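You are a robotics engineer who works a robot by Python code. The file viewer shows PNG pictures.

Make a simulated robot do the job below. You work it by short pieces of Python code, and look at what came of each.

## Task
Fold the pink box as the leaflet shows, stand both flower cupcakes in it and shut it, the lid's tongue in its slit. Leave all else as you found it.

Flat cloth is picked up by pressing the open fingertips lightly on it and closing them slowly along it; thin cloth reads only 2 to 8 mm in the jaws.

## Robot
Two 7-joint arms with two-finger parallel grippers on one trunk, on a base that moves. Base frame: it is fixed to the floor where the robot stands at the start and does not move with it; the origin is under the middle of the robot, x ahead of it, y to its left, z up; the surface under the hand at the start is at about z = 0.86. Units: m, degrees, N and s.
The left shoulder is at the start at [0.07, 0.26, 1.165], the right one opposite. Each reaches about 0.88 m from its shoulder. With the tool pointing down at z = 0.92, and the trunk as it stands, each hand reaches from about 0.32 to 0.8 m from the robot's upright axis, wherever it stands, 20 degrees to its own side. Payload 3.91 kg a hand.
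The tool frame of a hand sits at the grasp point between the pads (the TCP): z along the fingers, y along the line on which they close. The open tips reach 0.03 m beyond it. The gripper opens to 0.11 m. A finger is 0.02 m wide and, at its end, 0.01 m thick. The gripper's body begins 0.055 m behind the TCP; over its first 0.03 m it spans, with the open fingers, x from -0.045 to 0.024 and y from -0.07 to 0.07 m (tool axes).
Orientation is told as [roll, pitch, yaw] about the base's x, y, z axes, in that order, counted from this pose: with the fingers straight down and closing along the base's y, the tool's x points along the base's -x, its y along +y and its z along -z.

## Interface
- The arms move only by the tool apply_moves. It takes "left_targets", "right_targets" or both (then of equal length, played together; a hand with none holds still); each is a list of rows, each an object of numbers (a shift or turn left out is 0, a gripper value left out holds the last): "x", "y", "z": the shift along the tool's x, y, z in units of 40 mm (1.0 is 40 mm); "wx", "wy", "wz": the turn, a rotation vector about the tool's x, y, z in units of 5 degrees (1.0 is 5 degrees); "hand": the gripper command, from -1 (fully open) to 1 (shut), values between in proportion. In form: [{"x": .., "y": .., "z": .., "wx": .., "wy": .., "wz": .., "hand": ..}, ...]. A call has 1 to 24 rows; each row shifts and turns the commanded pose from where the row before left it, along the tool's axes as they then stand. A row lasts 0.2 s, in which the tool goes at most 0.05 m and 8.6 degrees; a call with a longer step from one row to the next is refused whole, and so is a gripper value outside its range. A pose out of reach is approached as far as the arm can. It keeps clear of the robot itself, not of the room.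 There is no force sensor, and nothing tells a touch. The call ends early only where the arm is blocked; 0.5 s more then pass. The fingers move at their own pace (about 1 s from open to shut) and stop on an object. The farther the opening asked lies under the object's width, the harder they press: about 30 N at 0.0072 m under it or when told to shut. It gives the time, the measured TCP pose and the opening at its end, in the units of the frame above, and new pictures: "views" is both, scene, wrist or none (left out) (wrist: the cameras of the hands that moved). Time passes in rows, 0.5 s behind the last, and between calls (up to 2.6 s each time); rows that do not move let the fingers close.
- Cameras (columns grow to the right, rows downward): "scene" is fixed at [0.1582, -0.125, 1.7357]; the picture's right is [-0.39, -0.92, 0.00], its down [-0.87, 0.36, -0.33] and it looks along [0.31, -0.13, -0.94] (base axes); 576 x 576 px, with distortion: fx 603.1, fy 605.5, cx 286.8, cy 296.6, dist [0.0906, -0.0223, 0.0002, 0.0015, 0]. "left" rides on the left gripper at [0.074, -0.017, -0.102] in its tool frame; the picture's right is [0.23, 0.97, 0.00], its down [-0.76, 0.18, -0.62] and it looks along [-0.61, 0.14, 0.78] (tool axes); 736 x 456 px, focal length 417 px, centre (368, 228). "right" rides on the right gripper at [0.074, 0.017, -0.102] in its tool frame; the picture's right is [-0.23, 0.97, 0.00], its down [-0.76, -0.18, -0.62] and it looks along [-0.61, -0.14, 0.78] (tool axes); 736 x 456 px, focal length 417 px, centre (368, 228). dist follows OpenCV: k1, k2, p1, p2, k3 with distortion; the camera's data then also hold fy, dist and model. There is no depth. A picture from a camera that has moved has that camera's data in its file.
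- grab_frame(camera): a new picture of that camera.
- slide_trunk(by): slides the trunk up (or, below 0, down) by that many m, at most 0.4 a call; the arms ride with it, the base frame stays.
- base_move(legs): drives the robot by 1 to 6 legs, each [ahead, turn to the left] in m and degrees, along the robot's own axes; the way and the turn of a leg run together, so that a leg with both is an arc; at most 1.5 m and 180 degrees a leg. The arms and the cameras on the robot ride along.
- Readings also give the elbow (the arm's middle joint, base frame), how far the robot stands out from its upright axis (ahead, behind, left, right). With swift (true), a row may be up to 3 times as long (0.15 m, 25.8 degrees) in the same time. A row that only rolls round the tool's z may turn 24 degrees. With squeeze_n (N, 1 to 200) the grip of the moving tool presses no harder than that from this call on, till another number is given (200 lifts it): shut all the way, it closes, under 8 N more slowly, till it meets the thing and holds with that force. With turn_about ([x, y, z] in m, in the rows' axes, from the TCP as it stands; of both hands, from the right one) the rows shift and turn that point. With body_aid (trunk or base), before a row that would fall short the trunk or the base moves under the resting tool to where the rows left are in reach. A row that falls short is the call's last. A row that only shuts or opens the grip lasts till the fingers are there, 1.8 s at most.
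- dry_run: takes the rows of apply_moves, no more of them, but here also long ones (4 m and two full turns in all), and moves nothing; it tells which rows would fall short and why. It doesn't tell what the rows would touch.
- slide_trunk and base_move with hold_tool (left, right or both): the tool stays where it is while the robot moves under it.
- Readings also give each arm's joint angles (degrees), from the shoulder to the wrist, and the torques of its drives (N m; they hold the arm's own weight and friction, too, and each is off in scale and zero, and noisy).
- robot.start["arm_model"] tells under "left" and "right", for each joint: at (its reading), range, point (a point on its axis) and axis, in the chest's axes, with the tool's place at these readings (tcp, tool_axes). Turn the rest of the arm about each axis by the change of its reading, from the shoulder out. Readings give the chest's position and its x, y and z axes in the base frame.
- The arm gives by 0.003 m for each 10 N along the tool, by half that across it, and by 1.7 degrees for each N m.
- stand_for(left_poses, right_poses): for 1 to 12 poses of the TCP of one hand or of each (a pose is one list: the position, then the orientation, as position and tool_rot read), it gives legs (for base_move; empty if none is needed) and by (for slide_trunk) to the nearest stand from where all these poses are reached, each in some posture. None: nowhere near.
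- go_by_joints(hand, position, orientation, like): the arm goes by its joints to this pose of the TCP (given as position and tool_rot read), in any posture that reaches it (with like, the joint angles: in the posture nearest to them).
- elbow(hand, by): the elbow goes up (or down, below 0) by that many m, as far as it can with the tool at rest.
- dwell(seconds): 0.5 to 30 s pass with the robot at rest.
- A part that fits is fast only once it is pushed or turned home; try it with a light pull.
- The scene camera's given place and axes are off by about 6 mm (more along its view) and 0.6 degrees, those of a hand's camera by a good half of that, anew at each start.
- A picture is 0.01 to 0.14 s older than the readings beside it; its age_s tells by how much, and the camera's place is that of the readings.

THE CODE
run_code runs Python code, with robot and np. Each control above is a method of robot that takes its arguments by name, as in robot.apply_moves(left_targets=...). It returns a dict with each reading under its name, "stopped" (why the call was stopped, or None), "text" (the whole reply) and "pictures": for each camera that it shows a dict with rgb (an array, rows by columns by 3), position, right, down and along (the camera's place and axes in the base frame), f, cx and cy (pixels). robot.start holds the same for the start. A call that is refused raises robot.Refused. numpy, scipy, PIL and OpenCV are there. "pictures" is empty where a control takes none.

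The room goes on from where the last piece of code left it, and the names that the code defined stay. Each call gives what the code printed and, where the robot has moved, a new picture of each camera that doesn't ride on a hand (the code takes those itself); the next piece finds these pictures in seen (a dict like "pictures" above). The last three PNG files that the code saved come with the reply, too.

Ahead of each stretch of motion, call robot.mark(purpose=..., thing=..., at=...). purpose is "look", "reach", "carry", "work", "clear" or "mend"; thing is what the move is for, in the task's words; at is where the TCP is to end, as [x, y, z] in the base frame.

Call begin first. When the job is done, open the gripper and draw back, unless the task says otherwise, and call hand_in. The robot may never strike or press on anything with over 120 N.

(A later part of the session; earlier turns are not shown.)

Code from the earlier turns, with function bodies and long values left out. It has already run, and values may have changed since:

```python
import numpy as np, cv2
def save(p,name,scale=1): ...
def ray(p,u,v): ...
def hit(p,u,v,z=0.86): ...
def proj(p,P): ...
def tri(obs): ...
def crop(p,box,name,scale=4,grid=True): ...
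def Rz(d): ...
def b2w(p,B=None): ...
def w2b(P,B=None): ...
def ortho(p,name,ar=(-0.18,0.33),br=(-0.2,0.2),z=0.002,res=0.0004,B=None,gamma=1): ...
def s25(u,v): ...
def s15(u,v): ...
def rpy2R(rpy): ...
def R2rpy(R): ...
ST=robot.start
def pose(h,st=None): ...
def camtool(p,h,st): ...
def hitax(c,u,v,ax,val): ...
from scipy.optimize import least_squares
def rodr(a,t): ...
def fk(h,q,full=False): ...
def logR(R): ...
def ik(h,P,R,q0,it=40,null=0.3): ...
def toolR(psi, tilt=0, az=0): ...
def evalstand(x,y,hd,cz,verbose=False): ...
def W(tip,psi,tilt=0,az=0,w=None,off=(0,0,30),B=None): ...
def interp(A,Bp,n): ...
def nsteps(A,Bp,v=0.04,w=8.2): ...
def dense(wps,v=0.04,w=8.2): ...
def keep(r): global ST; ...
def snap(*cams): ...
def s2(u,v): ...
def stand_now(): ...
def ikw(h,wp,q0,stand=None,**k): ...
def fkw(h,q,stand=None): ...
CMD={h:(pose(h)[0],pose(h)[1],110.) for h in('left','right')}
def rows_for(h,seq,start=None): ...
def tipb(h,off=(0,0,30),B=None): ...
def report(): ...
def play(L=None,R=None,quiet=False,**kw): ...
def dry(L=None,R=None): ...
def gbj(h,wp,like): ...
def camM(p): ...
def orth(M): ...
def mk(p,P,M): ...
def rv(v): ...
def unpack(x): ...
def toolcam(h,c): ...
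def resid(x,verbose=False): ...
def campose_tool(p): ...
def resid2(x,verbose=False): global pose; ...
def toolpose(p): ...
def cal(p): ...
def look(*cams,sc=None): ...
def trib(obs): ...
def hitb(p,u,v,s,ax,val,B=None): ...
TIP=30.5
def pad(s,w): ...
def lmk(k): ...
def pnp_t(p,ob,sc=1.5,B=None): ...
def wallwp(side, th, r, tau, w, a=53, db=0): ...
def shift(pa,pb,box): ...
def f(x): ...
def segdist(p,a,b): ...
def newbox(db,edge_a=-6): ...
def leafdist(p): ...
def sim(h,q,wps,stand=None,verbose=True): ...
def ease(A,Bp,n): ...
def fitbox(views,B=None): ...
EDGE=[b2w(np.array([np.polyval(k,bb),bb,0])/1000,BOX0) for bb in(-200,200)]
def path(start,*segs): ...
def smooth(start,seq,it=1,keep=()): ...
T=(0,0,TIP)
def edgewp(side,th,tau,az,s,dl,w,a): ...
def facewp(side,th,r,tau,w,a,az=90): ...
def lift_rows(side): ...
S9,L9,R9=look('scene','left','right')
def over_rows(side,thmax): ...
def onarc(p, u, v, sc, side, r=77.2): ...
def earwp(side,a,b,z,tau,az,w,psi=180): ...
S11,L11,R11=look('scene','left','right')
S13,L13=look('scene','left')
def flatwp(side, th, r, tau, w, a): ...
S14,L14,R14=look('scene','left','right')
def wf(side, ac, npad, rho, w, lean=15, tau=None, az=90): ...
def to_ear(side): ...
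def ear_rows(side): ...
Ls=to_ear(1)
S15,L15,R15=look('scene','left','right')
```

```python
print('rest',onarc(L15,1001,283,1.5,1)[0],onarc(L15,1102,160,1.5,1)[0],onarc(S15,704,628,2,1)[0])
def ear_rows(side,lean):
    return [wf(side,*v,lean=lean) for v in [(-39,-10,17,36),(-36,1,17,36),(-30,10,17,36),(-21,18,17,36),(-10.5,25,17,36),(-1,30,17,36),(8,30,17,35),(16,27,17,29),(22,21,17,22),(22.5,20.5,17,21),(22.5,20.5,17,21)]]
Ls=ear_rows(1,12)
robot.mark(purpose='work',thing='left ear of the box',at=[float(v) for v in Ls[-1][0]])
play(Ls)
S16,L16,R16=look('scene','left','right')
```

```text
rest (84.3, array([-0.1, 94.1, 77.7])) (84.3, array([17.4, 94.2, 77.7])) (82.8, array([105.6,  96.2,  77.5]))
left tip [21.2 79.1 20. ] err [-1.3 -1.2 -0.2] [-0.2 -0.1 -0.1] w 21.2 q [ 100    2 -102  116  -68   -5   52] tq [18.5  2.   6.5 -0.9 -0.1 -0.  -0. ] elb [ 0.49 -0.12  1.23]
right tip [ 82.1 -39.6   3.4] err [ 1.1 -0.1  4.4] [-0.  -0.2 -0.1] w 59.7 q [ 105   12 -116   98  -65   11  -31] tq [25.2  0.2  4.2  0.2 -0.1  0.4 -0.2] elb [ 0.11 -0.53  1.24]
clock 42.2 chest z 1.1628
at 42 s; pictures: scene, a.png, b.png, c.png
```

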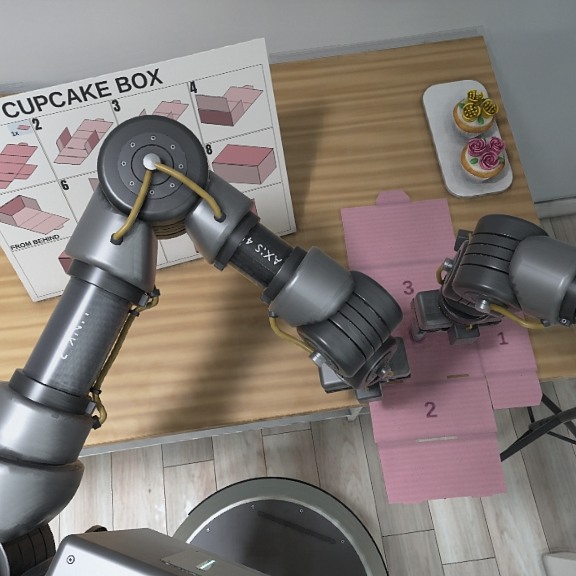

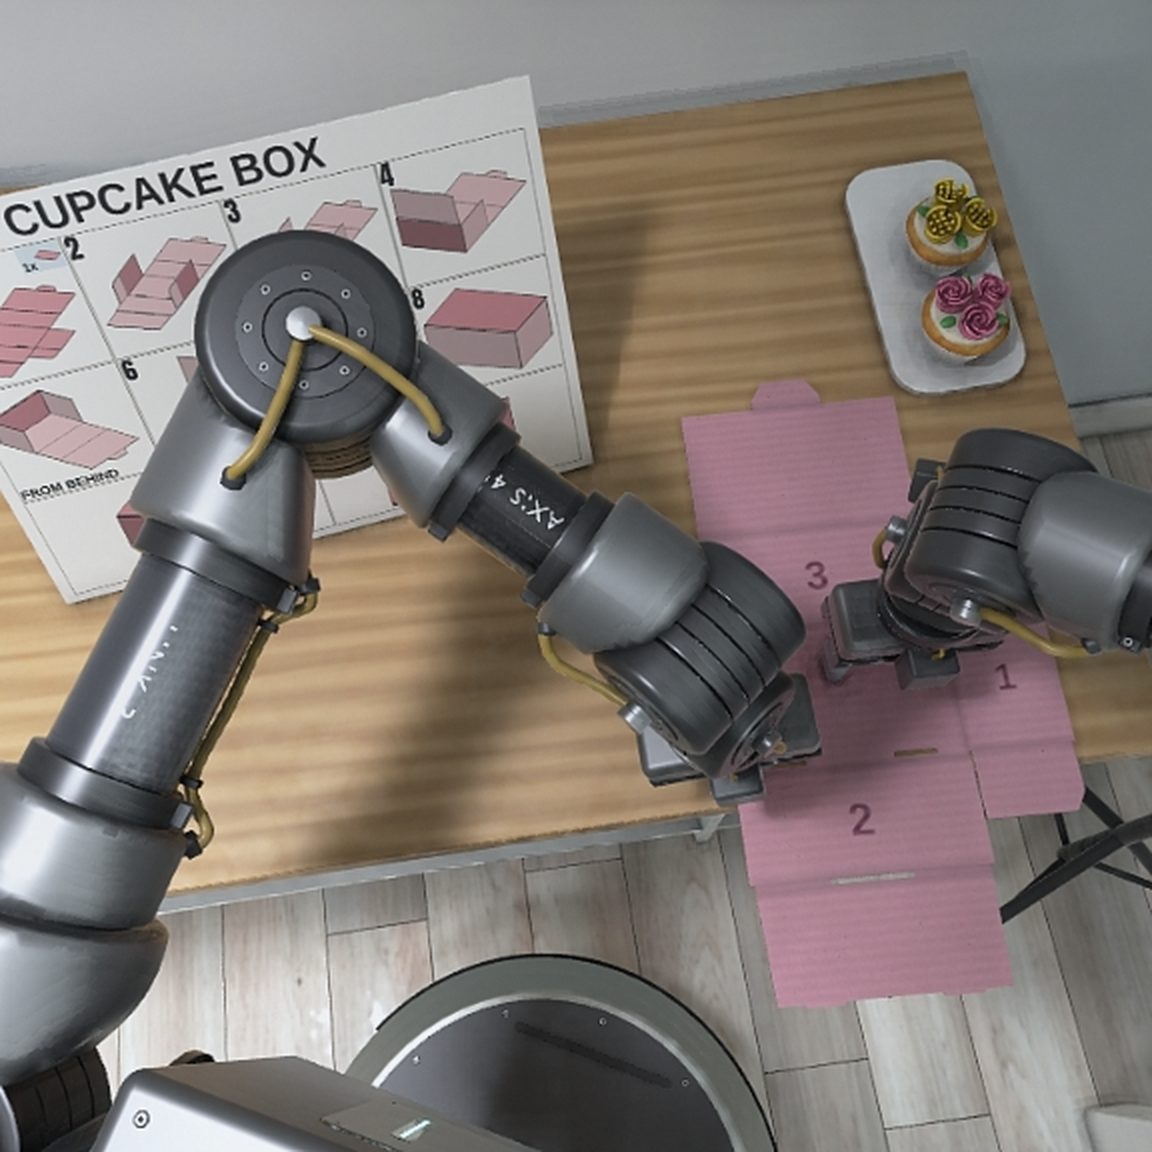

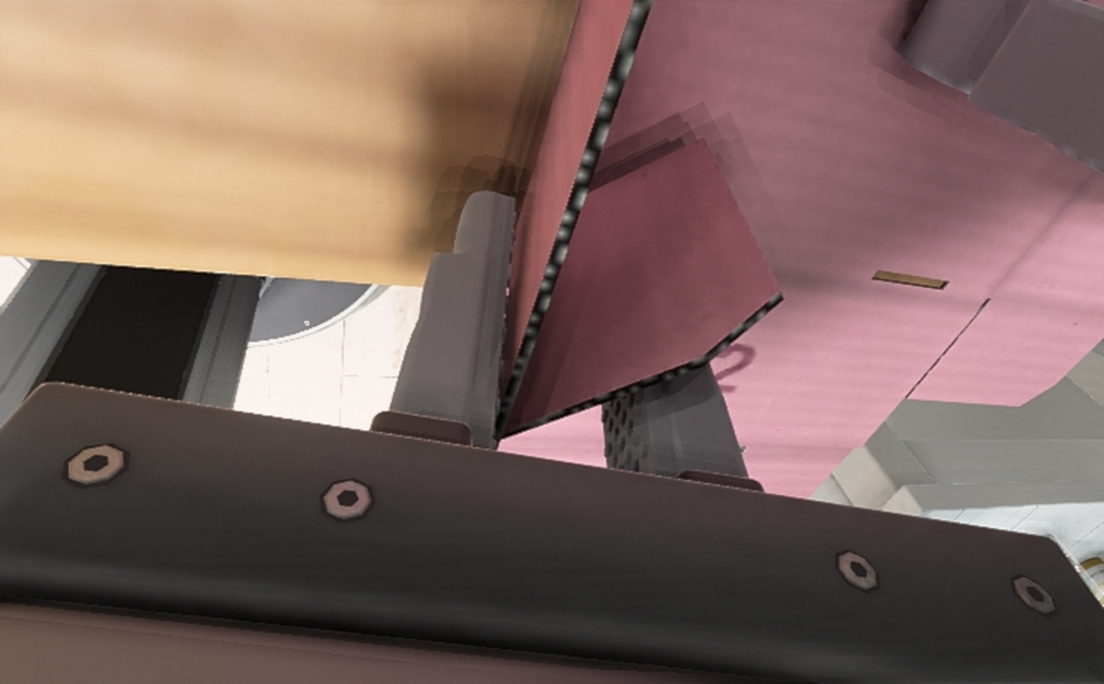

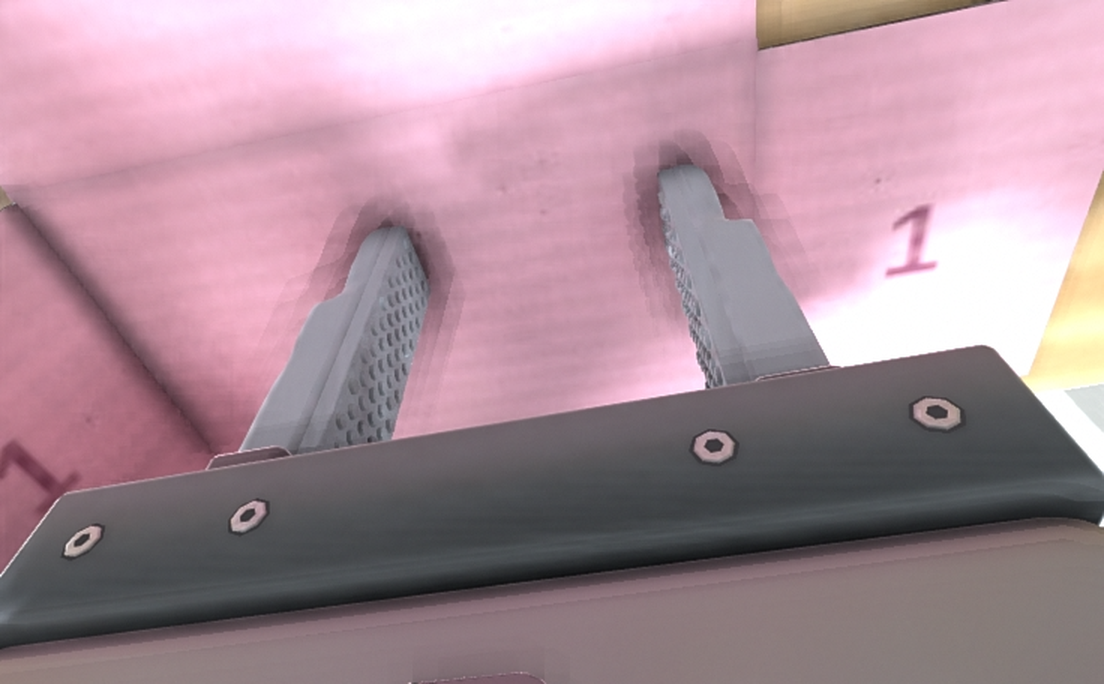

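```python
BOX=fitbox([(S16,2,dict(earOR=(1083,793),earFR=(1076,809),earIR=(986,817),lidR=(892,397),lidL=(682,418),slotOR=(937,750),slotIR=(894,753),innerL=(778,1006),innerR=(1014,986))),(L16,1.5,dict(slotIR=(873,275),slotOR=(947,286),notchR=(989,299),earFR=(1021,405))),(R16,1.5,dict(backR=(758,50),backL=(11,203)))])
def wallpt(side,th,a,r):
    return np.array([a,side*(86.5+r*np.cos(np.radians(th))),0.9+r*np.sin(np.radians(th))])
def earpt(side,th,ph,l,r):
    t,f=np.radians(th),np.radians(ph);n=np.array([0,-side*np.sin(t),np.cos(t)])
    return wallpt(side,th,1.4-l*np.cos(f),r)+n*l*np.sin(f)
def fitear(side,obs,x0=(80,90)):
    def f(x):
        return np.concatenate([proj(p,b2w(earpt(side,x[0],x[1],l,r)/1000))[0]-((np.array(uv)+.5)/sc-.5) for p,sc,uv,(l,r) in obs])
    s=least_squares(f,x0);print('wall, ear',np.round(s.x,1),np.round(s.fun,1));return s.x
fitear(1,[(L16,1.5,(781,296),(49.3,66.8)),(L16,1.5,(704,141),(49.3,2.2)),(L16,1.5,(502,437),(0,76)),(L16,1.5,(704,361),(35.7,74.9))],(78,130))
print(onarc(L16,641,5,1.5,1)[0],'L inner pad',tipb('left',(10,10.5,30)),'R',tipb('right'))
print('edge in blank',w2b(EDGE)*1000)
```

```text
shift in old frame [ 9.3 -2.5  0. ] dyaw -2.88 rms 0.87 {'o': array([ 0.2506, -0.374 ,  0.8589]), 'yaw': np.float64(-17.04681922741851)} [-0.2  0.  -0.   0.7 -0.1 -0.9  0.5 -0.  -1.1]
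wall, ear [ 77.8 132.6] [ 0.4 -0.3 -2.1  1.  -2.4  1.7  2.  -0.8]
(77.3, array([ 67.5, 103.5,  76.2])) L inner pad [18.2845 72.2631 22.2807] R [ 74.6082 -33.427    3.3669]
edge in blank [[ -10.0991 -200.7128    0.    ]
 [ -27.1278  200.2888    0.    ]]
at 42 s; pictures: none, as the robot has not moved
```

```python
def holder(a,b,z,tau=35,w=60): return W((a,b,z),180,tau,0,w=w,off=(9,0,TIP))
Ls=[wf(1,-2,24,32,34,lean=10),wf(1,-18,20,56,36,lean=10),wf(1,-26,16,84,38,lean=10),wf(1,-15,20,98,40,lean=8)]
Ls+=path(Ls[-1],(W((40,52,100),180,12,10,w=50,off=T),3),(holder(88,38,50,30),3),(holder(97,38,8),2),(holder(97,38,-2.0),2))
Ls=smooth(CMD['left'],Ls,keep=(0,11,12))
up=(CMD['right'][0]+[0,0,0.016],CMD['right'][1],60)
Rs=[CMD['right']]*2+path(CMD['right'],(up,1),(W((25,-135,30),180,20,-55,w=48,off=pad(1,48)),4),(W((-31,-184,16),180,38,-60,w=40,off=pad(1,40)),4))
Rs=smooth(CMD['right'],Rs,keep=(0,1,2))
for l,r_ in zip(Ls,Rs+[Rs[-1]]*5): print(np.round(w2b(l[0]+l[1][:,2]*.03)*1000),np.round(w2b(r_[0]+r_[1][:,2]*.03)*1000))
dry(Ls,Rs+[Rs[-1]]*(len(Ls)-len(Rs)))
```

```text
[-2. 85. 34.] [ 73. -33.  -1.]
[-16.  95.  58.] [ 73. -33.  -1.]
[-21. 101.  81.] [ 73. -33.  15.]
[-13.  97.  95.] [ 61. -53.  20.]
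[ 3. 84. 99.] [ 50. -72.  26.]
[ 22.  68. 100.] [ 38. -92.  32.]
[39. 55. 96.] [  25. -110.   35.]
[53. 47. 85.] [  12. -125.   35.]
[67. 43. 70.] [  -2. -139.   32.]
[78. 39. 53.] [ -15. -153.   30.]
[85. 38. 34.] [ -29. -167.   28.]
[90. 38. 14.] [ -29. -167.   28.]
[90. 38.  9.] [ -29. -167.   28.]
[90. 38.  4.] [ -29. -167.   28.]
every row is in reach
at 42 s; pictures: scene
```

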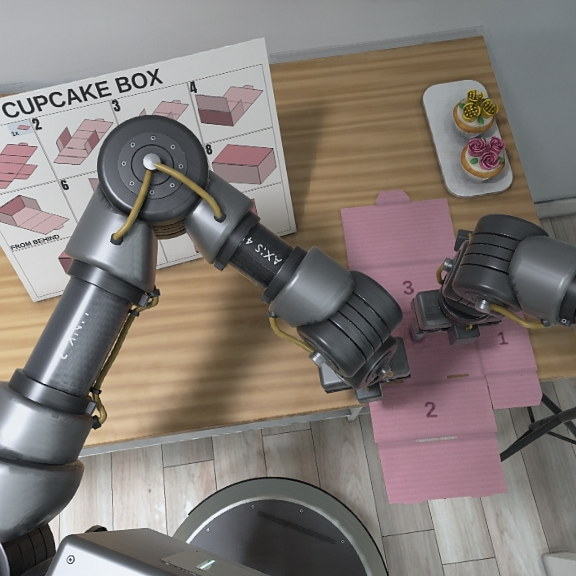

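```python
Ls=[wf(1,-2,24,32,34,lean=10),wf(1,-18,20,56,36,lean=10),wf(1,-26,16,84,38,lean=10),wf(1,-15,20,98,40,lean=8)]
Ls+=path(Ls[-1],(W((40,50,100),180,12,10,w=50,off=T),3),(holder(78,37,50,30),3),(holder(84,37,8,38),2),(holder(84,37,-2.0,38),2))
Ls=smooth(CMD['left'],Ls,keep=(0,11,12))
robot.mark(purpose='reach',thing='right ear of the box, base held by the left hand',at=[float(v) for v in Rs[-1][0]])
play(Ls,Rs)
S17,L17,R17=look('scene','left','right')
```

```text
left tip [77.1 36.6  7.9] err [-0.  -0.2  3.9] [-0.2  0.3  0.3] w 60.1 q [  95  -10 -121   52  -66   62    1] tq [17.8  0.5  1.9 -2.1  0.1 -1.3 -0.1] elb [ 0.44 -0.17  1.18]
right tip [ -28.8 -165.9   26.6] err [-0.   0.6 -1. ] [-0.1 -0.1 -0.4] w 39.8 q [ 105   31 -129   80  -68   55  -70] tq [32.8 -3.2  5.5 -2.2 -0.   0.5 -0.1] elb [-0.   -0.59  1.23]
clock 46.0 chest z 1.1642
at 46 s; pictures: scene, a.png, b.png, c.png
```

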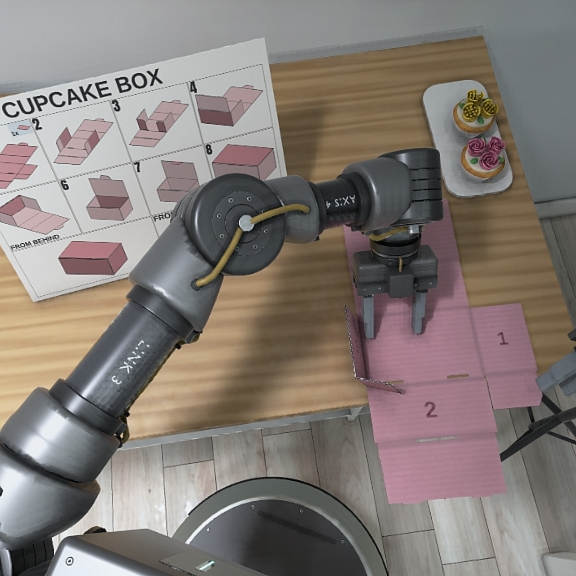

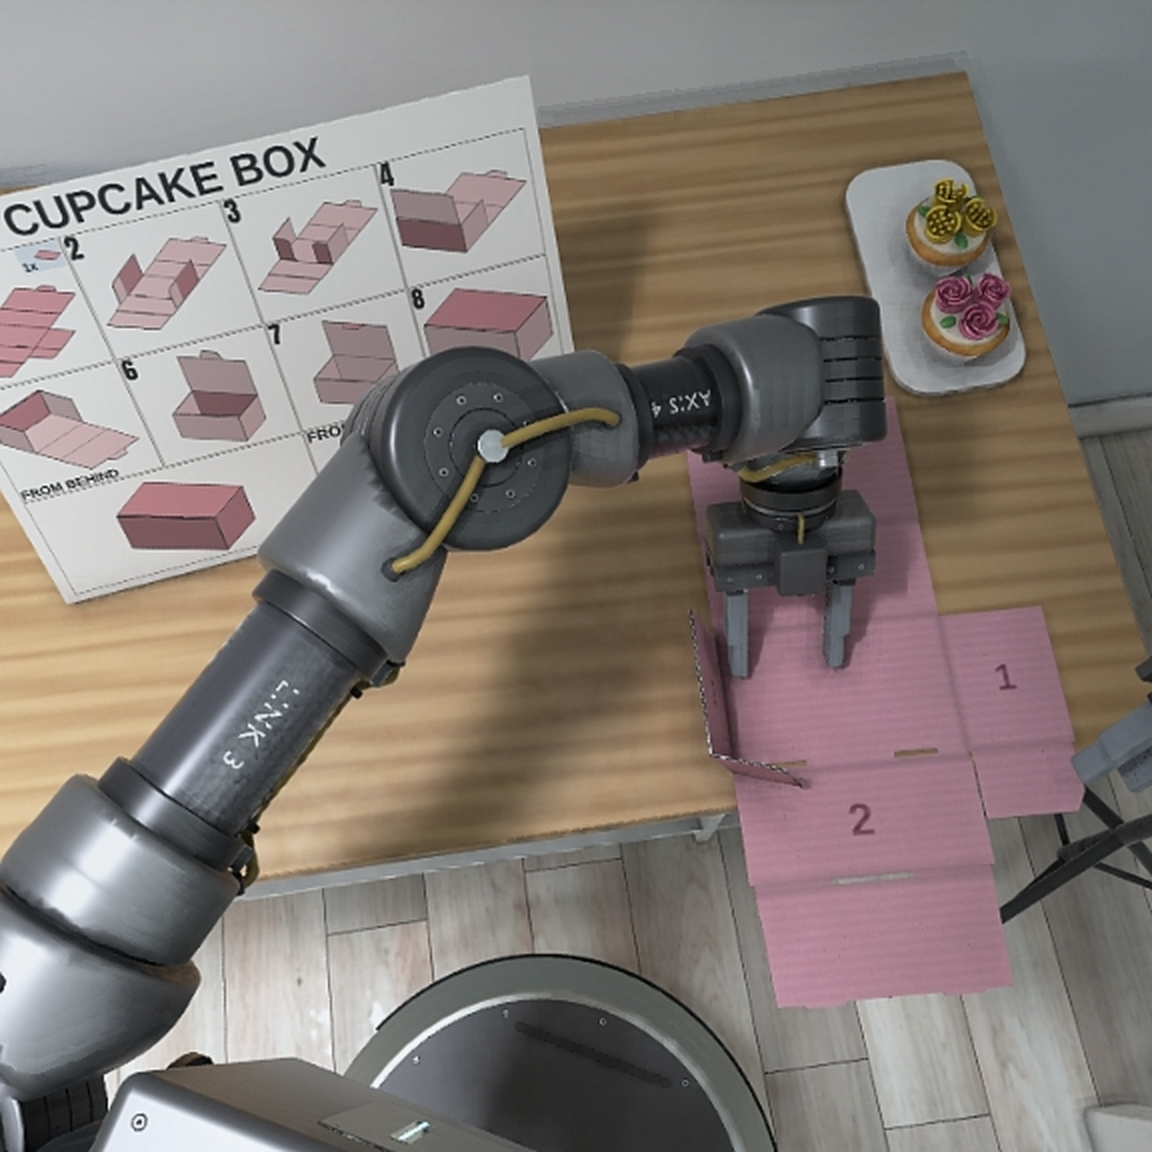

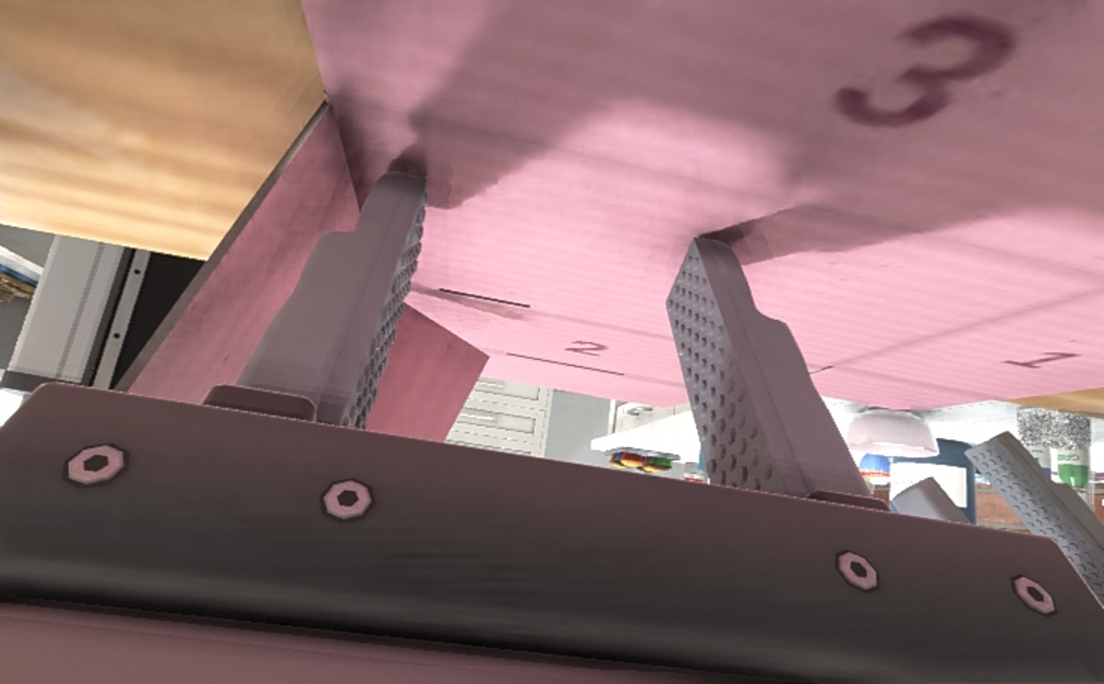

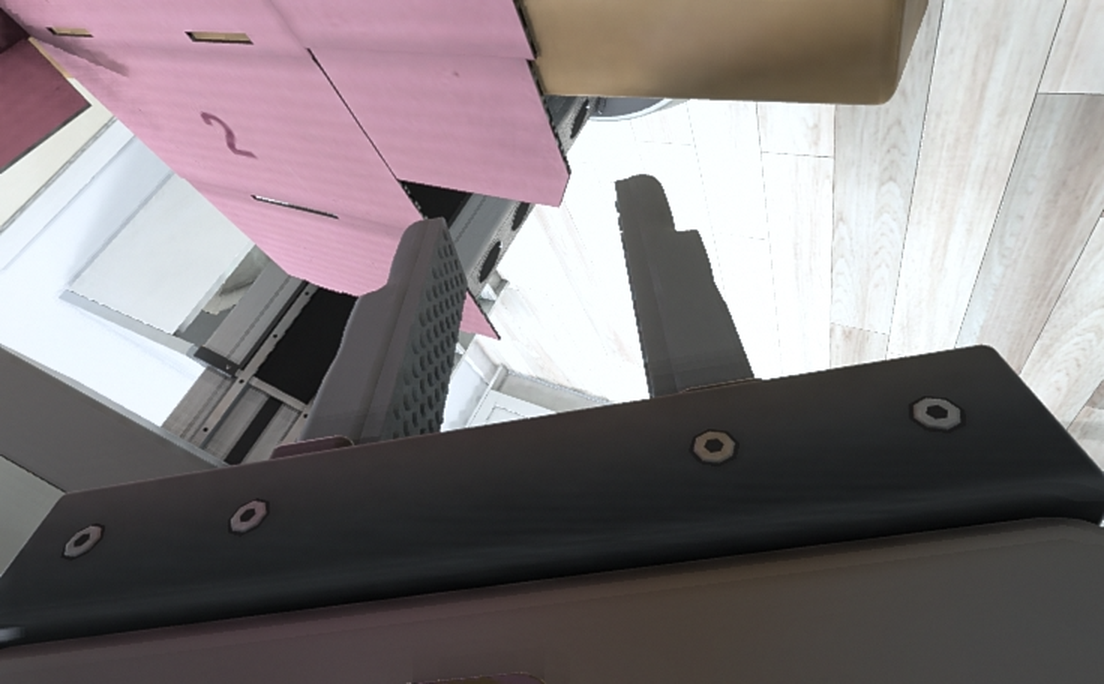

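```python
BOX=fitbox([(S17,2,dict(earFR=(1076,809),earIR=(986,817),wallBR=(1040,606),backR=(937,616),slotOR=(937,750),slotIR=(894,753),innerL=(778,1006),innerR=(1014,986))),(L17,1.5,dict(backL=(329,100),slotOL=(440,290),slotIL=(529,307))),(R17,1.5,dict(slotIR=(187,35),slotOR=(252,39),notchR=(308,49),wallFR=(533,60),earOR=(568,173),earFR=(559,206),earIR=(399,180)))])
fitear(1,[(L17,1.5,(488,356),(49.3,2.2)),(R17,1.5,(91,105),(49.3,2.2)),(S17,2,(711,755),(0,76)),(S17,2,(803,784),(49.3,66.8))],(78,70))
print(onarc(S17,692,611,2,1)[0],onarc(L17,140,372,1.5,1))
print('table edge',hitb(R17,546,96,1.5,2,0),hitb(R17,700,99,1.5,2,0))
print('inner corner',trib([(S17,1014,986,2),(R17,499,338,1.5)]),trib([(S17,778,1006,2),(R17,286,274,1.5)]))
```

```text
shift in old frame [0.7 0.  0. ] dyaw -0.29 rms 1.16 {'o': array([ 0.2512, -0.3742,  0.8589]), 'yaw': np.float64(-17.33843808617378)} [-0.1  0.  -0.   1.5  0.3 -0.8 -0.3 -0.8 -0.8]
wall, ear [72.3 69.7] [-1.2 -3.3  2.9 -1.1  0.6 -0.2 -8.6 -6.1]
(72.1, array([104.4, 110.3,  74.4])) [(121.4, array([235.1,  46.3,  66.8])), (35.7, array([ -2.6, 149.2,  46. ]))]
table edge [ -10.9 -160.6   -0. ] [  -8.7 -199.6    0. ]
inner corner (array([-159.5,  -80.9,    1.3]), [array([-1.5, -0.9]), array([2., 2.])]) (array([-158.8,   80.7,    2.5]), [array([-1. , -1.2]), array([1.8, 1.4])])
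at 46 s; pictures: none, as the robot has not moved
```

```python
side=-1
Rs=[edgewp(side,0,38,60,2,-14,40,-28),edgewp(side,0,38,60,13,-7,40,-28),edgewp(side,0,38,60,14,-0.5,40,-28)]
for th,tau,az,s,dl,a in [(5,38,60,14,1.0,-28),(13,38,62,14,1.2,-26),(23,37,65,14,1.2,-22),(35,35,69,15,1,-18),(49,33,74,15,0.5,-15)]: Rs.append(edgewp(side,th,tau,az,s,dl,40,a))
Rs+=[facewp(side,th,r,tau,w,a,az) for th,r,tau,w,a,az in [(64,59,31,40,-13,79),(80,58,28,40,-10,84),(96,57,26,40,-7,88),(112,56,25,40,-5,90),(127,56,25,40,-4,90),(140,56,25,40,-4,90),(150,56,25,40,-4,90)]]
dry(None,Rs)
robot.mark(purpose='work',thing='right side wall of the box',at=[float(v) for v in Rs[-1][0]])
play(None,Rs)
S18,L18,R18=look('scene','left','right')
```

```text
every row is in reach
left tip [76.4 37.   7.9] err [ 0.1 -0.3  3.9] [-0.   0.1  0.2] w 60.1 q [  96   -9 -121   52  -66   62    1] tq [17.8 -0.9  2.1 -1.6  0.4 -1.2 -0.2] elb [ 0.44 -0.17  1.18]
right tip [ -3.6 -21.6  43.7] err [ 0.4 -0.7  4.8] [-0.5 -0.1  0. ] w 40.2 q [ 103   34 -108  114  -55   19  -32] tq [19.4 -6.8  4.9  2.6  1.3  0.6 -0. ] elb [-0.01 -0.6   1.23]
clock 49.3 chest z 1.1633
at 50 s; pictures: scene, a.png, b.png, c.png
```

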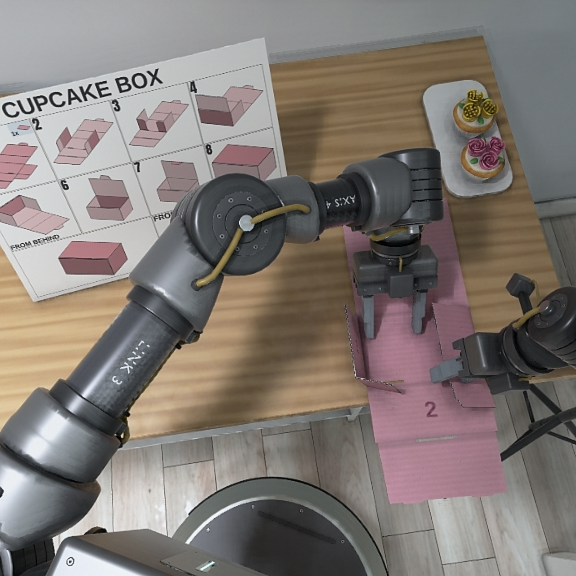

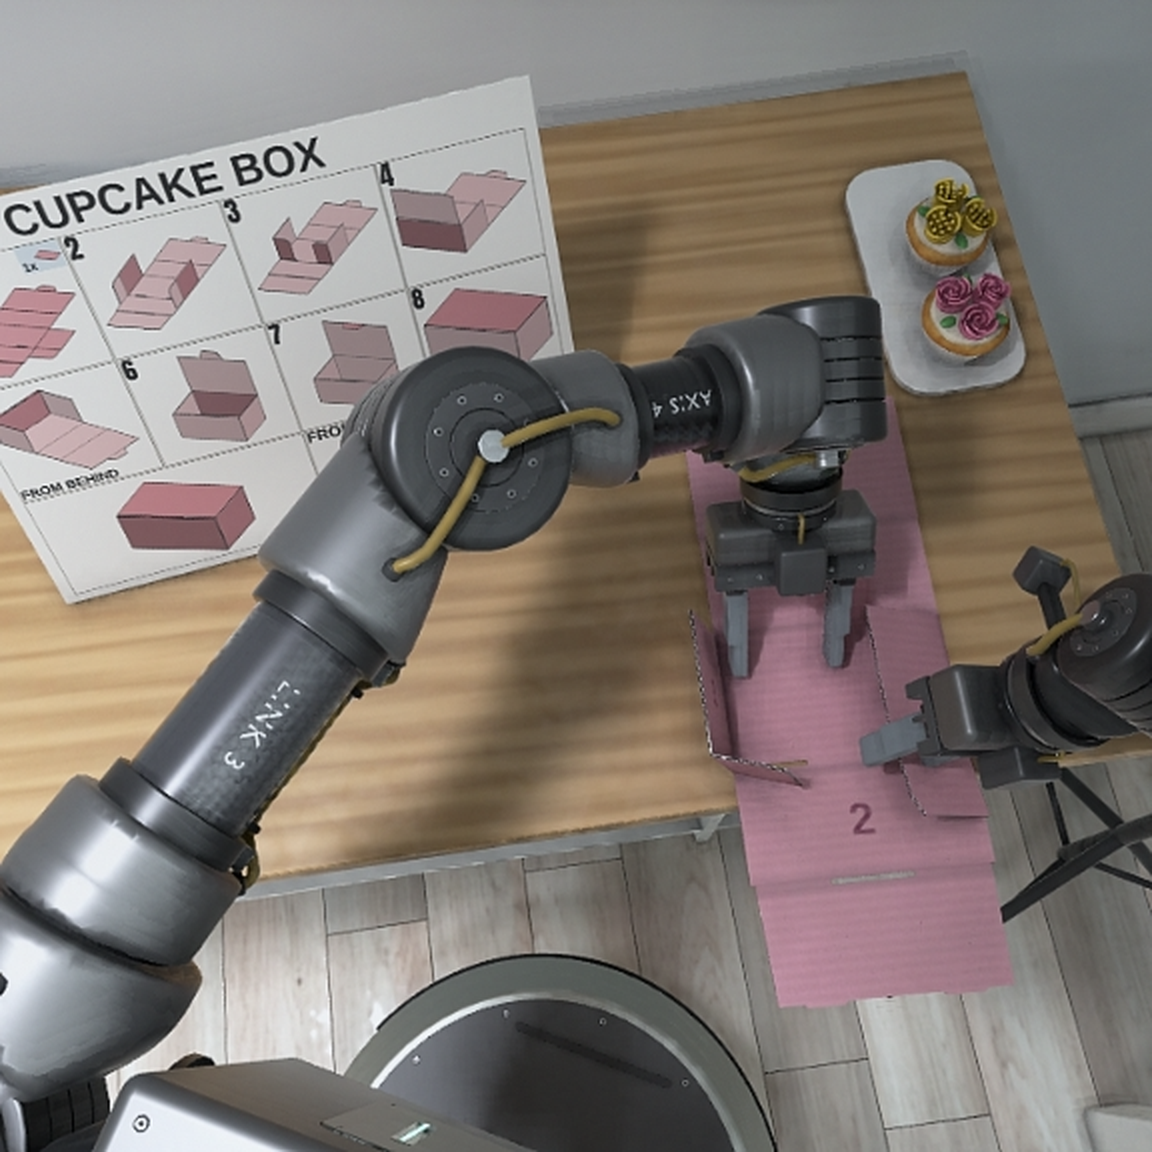

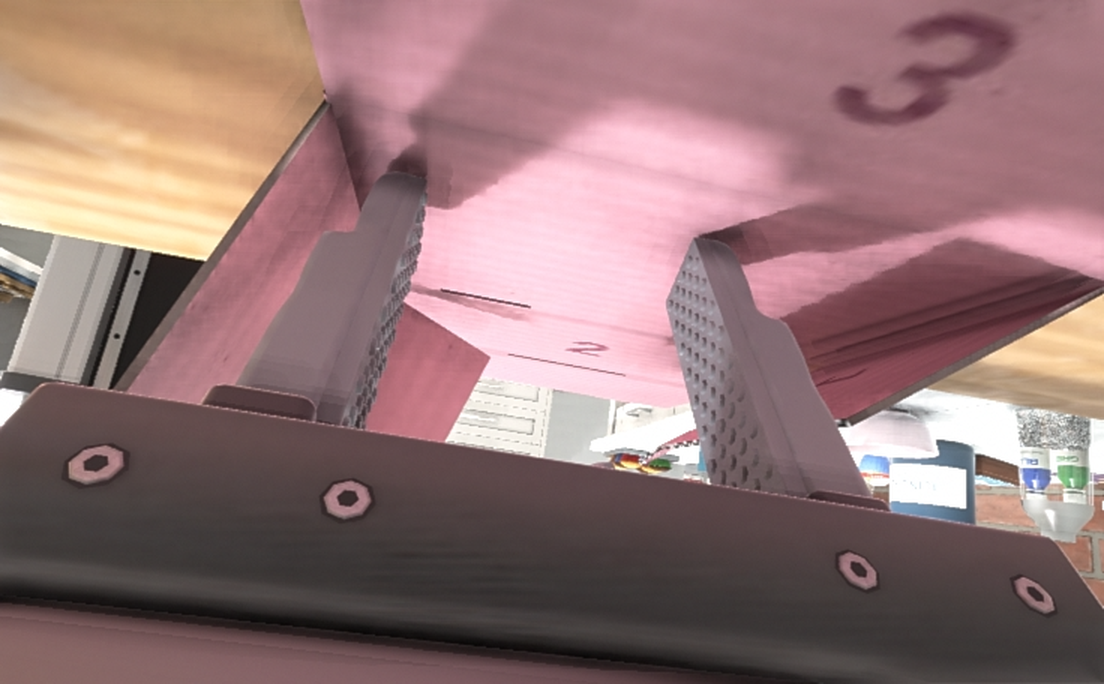

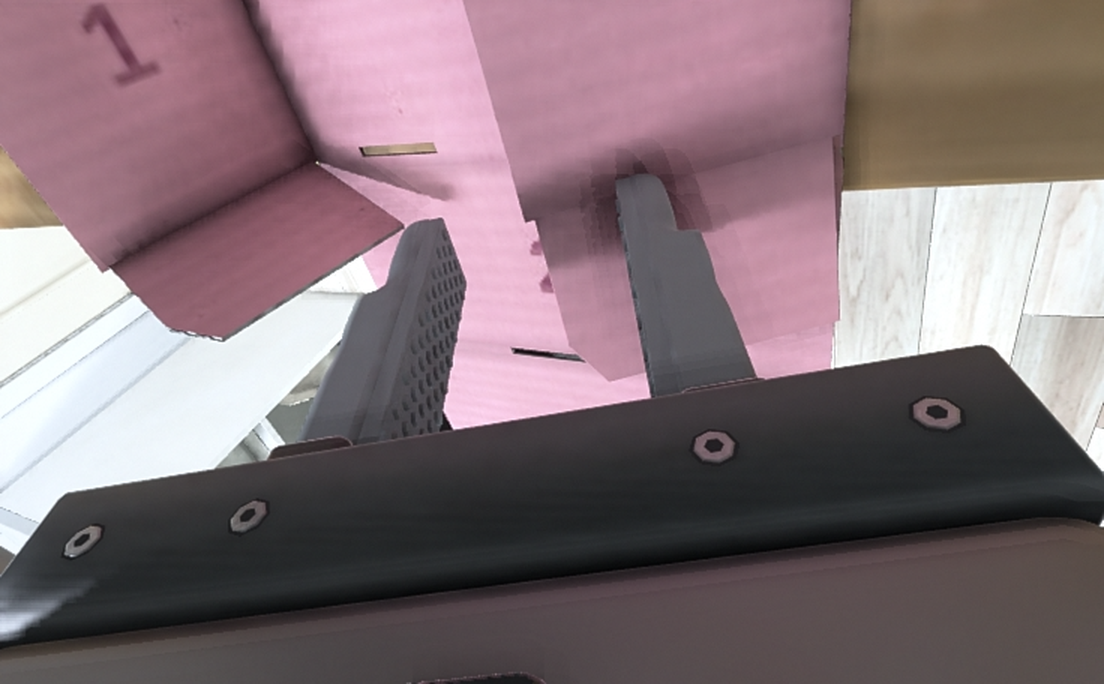

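```python
print('bent',onarc(R18,524,220,1.5,-1)[0],onarc(R18,464,3,1.5,-1)[0])
fitear(1,[(R18,1.5,(403,228),(49.3,2.2)),(R18,1.5,(103,271),(0,77.2)),(R18,1.5,(222,340),(49.3,66.8)),(R18,1.5,(172,330),(35.7,74.9))],(78,70))
Rs=to_ear(-1)
Rs[0]=facewp(-1,132,56,23,40,-4);Rs[1]=facewp(-1,110,60,20,38,-4)
robot.mark(purpose='reach',thing='right ear of the box',at=[float(v) for v in Rs[-1][0]])
play(None,Rs)
S19,L19,R19=look('scene','left','right')
```

```text
bent (146.4, array([  1.2, -20.5,  44.8])) (146.5, array([ 48.6, -20.6,  44.6]))
wall, ear [70.6 66.4] [ 0.4  1.1  0.2 -4.9  1.4 -0.7 -0.2 -1.8]
left tip [76.4 36.9  7.9] err [ 0.1 -0.3  3.9] [-0.2  0.1  0.2] w 60.1 q [  95  -10 -122   52  -66   62    1] tq [16.6 -0.3  1.5 -2.   0.1 -0.9 -0.2] elb [ 0.44 -0.17  1.19]
right tip [ -41.7 -131.7   11. ] err [-2.7 -3.5  1. ] [ 0.1 -0.1  0. ] w 35.7 q [ 104   44 -115  114  -62   14  -45] tq [28.5 -2.2  6.8 -0.   0.4  0.1  0. ] elb [-0.07 -0.61  1.22]
clock 51.6 chest z 1.1663
at 52 s; pictures: scene, a.png, b.png, c.png
```

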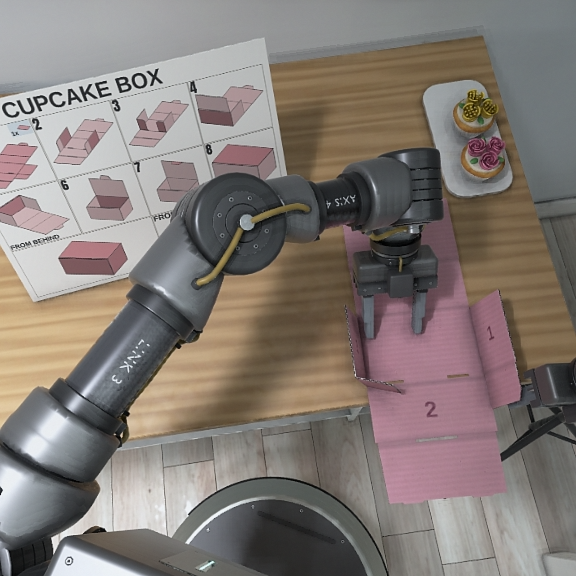

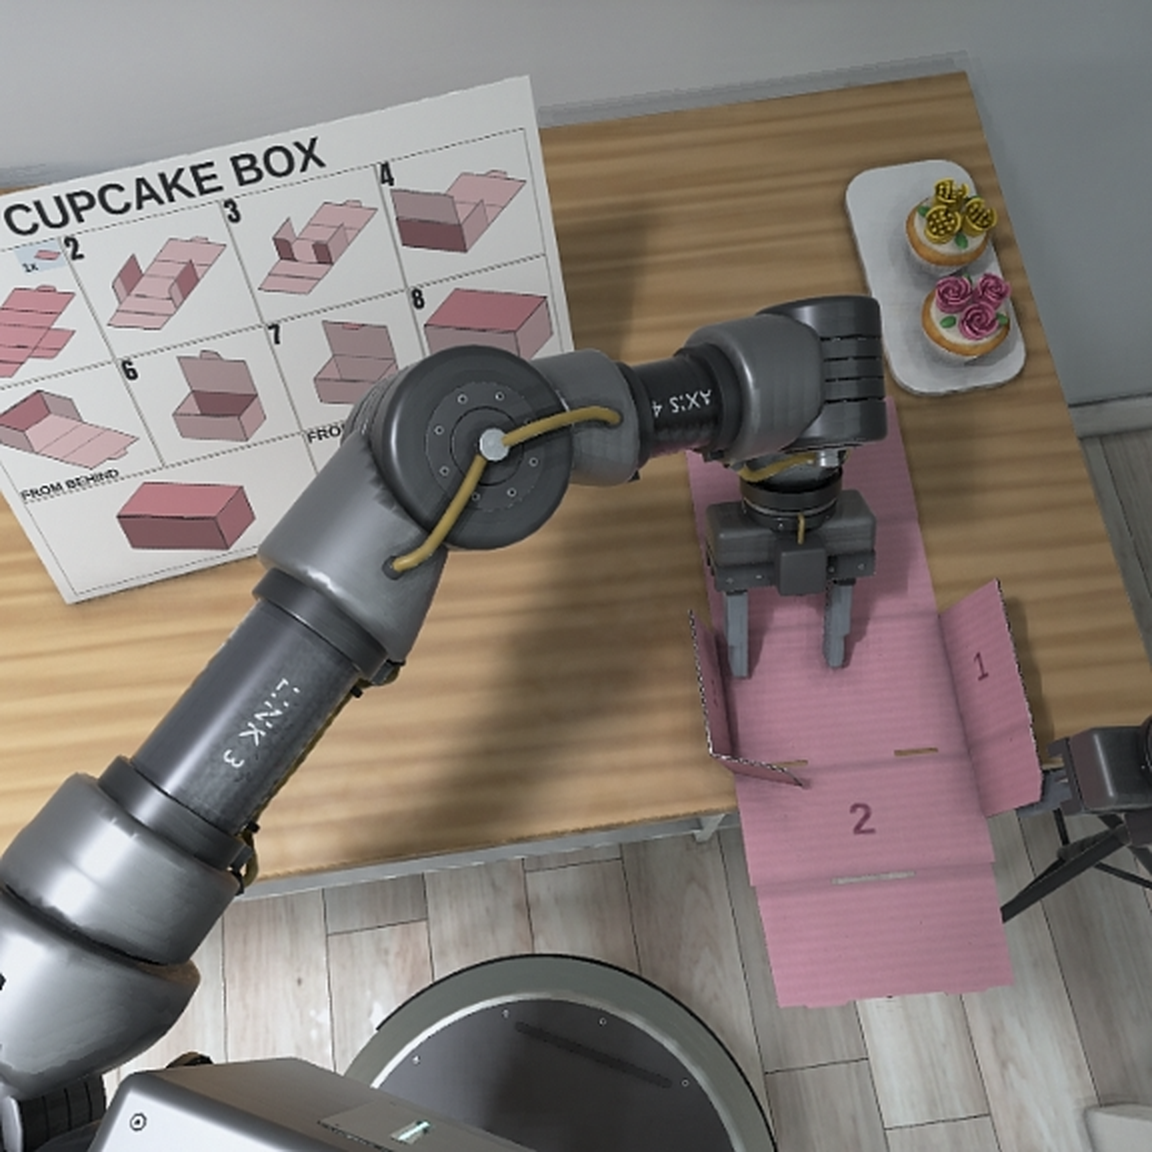

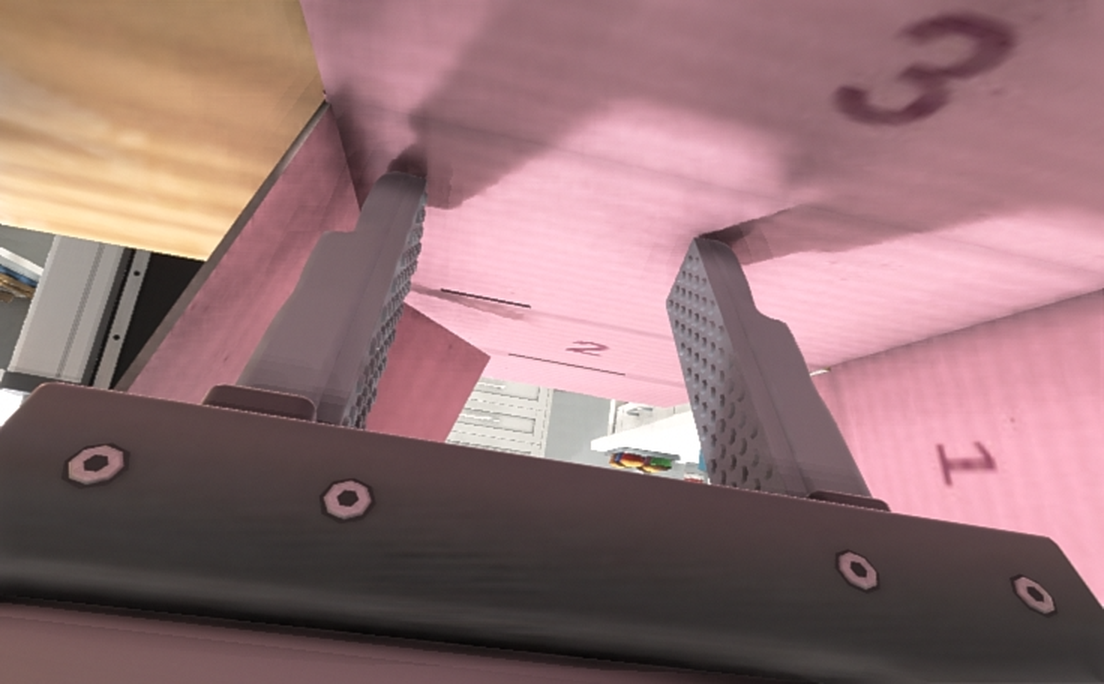

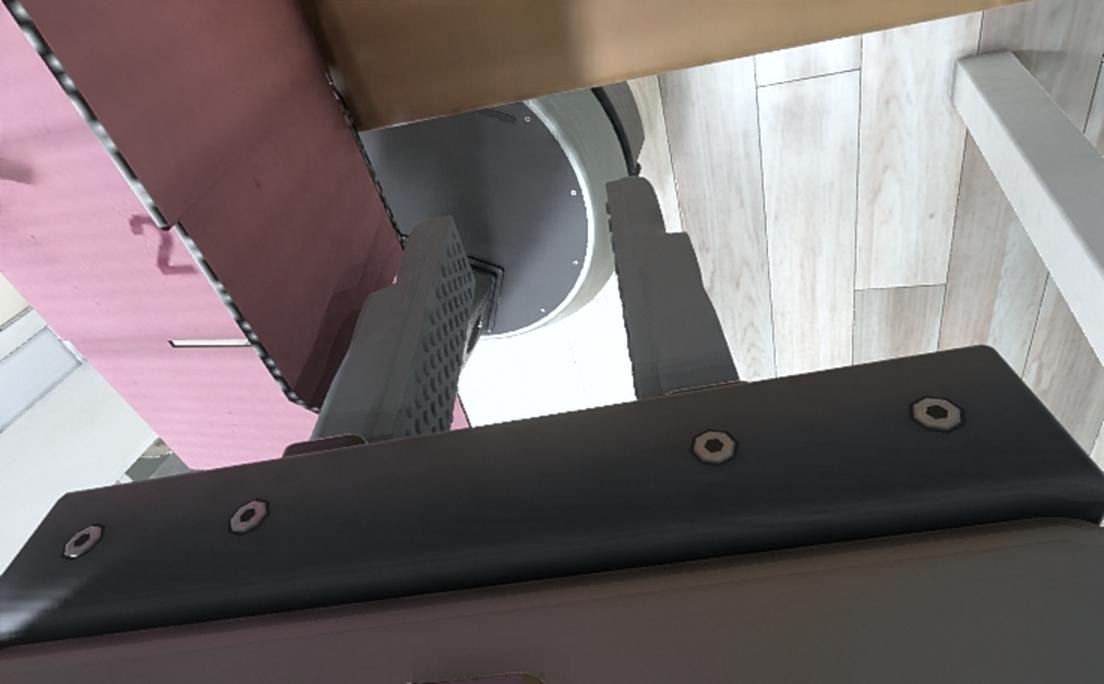

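```python
print(onarc(R19,165,226,1.5,-1)[0],onarc(R19,13,3,1.5,-1)[0],onarc(S19,998,580,2,-1)[0])
print('left',onarc(S19,692,611,2,1)[0], shift(S17,S19,(340,298,356,322)), shift(S17,S19,(388,384,410,400)))
print(np.round((campose_tool(R19)[0]-CMD['right'][0])@Rz(BOX['yaw'])*1000,1))
for p in (S9,S11,S13,S15,S17): pass
crop(S15,(335,300,395,400),'a.png',8);crop(S17,(335,300,415,400),'b.png',8)
```

```text
(76.1, array([   0.5, -105. ,   75.8])) (76.2, array([  29.5, -104.9,   75.9])) (74.7, array([ 106.3, -106.9,   75.4]))
left (72.1, array([104.4, 110.3,  74.4])) [0.07 0.07] [ 0.04 -0.68]
[-5.2 -7.7  3.3]
at 52 s; pictures: a.png, b.png
```

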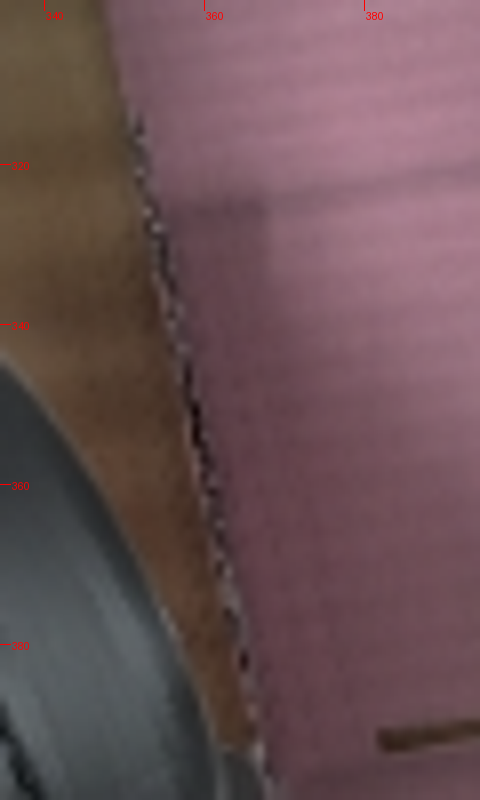

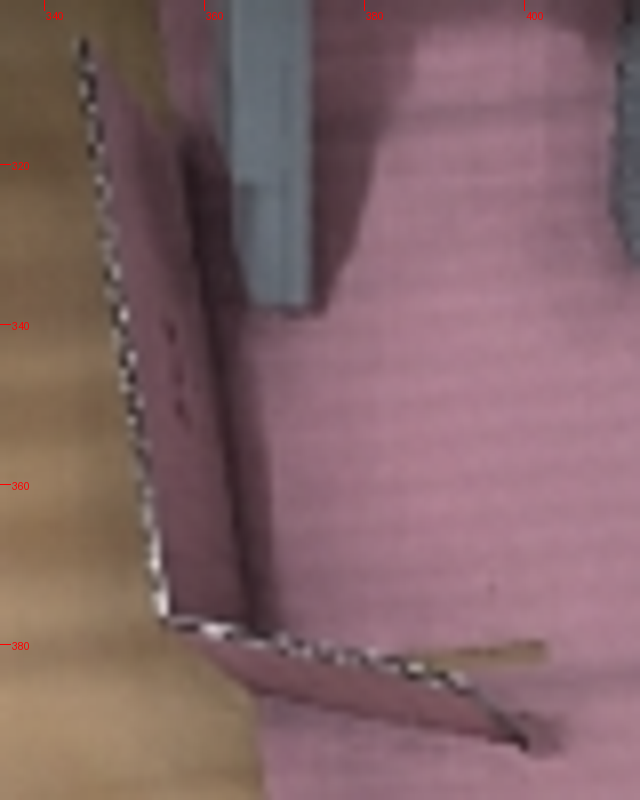

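```python
Rs=[wf(-1,*v,lean=12) for v in [(-39,-10,17,36),(-36,1,17,36),(-30,10,17,34),(-21,18,17,32),(-10.5,24,17,30),(-2,26,17,29),(5,25.5,17,27),(10.5,24,17,25)]]
robot.mark(purpose='work',thing='right ear of the box',at=[float(v) for v in Rs[-1][0]])
play(None,Rs)
S20,L20,R20=look('scene','left','right')
```

```text
left tip [77.6 37.4  8. ] err [1.2 0.  4. ] [0.1 0.1 0.3] w 60.1 q [  95   -9 -121   52  -66   62    1] tq [17.2 -1.1  2.1 -2.6  0.4 -0.8 -0.2] elb [ 0.44 -0.17  1.18]
right tip [ 10.1 -82.   18.5] err [-0.3 -2.9 -2. ] [-0.4  0.1 -0.1] w 17.2 q [ 105   31 -113  109  -62   14  -36] tq [30.6 -4.5  9.  -0.6  1.9  0.4 -0. ] elb [ 0.   -0.59  1.24]
clock 54.1 chest z 1.1647
at 54 s; pictures: scene, a.png, b.png, c.png
```

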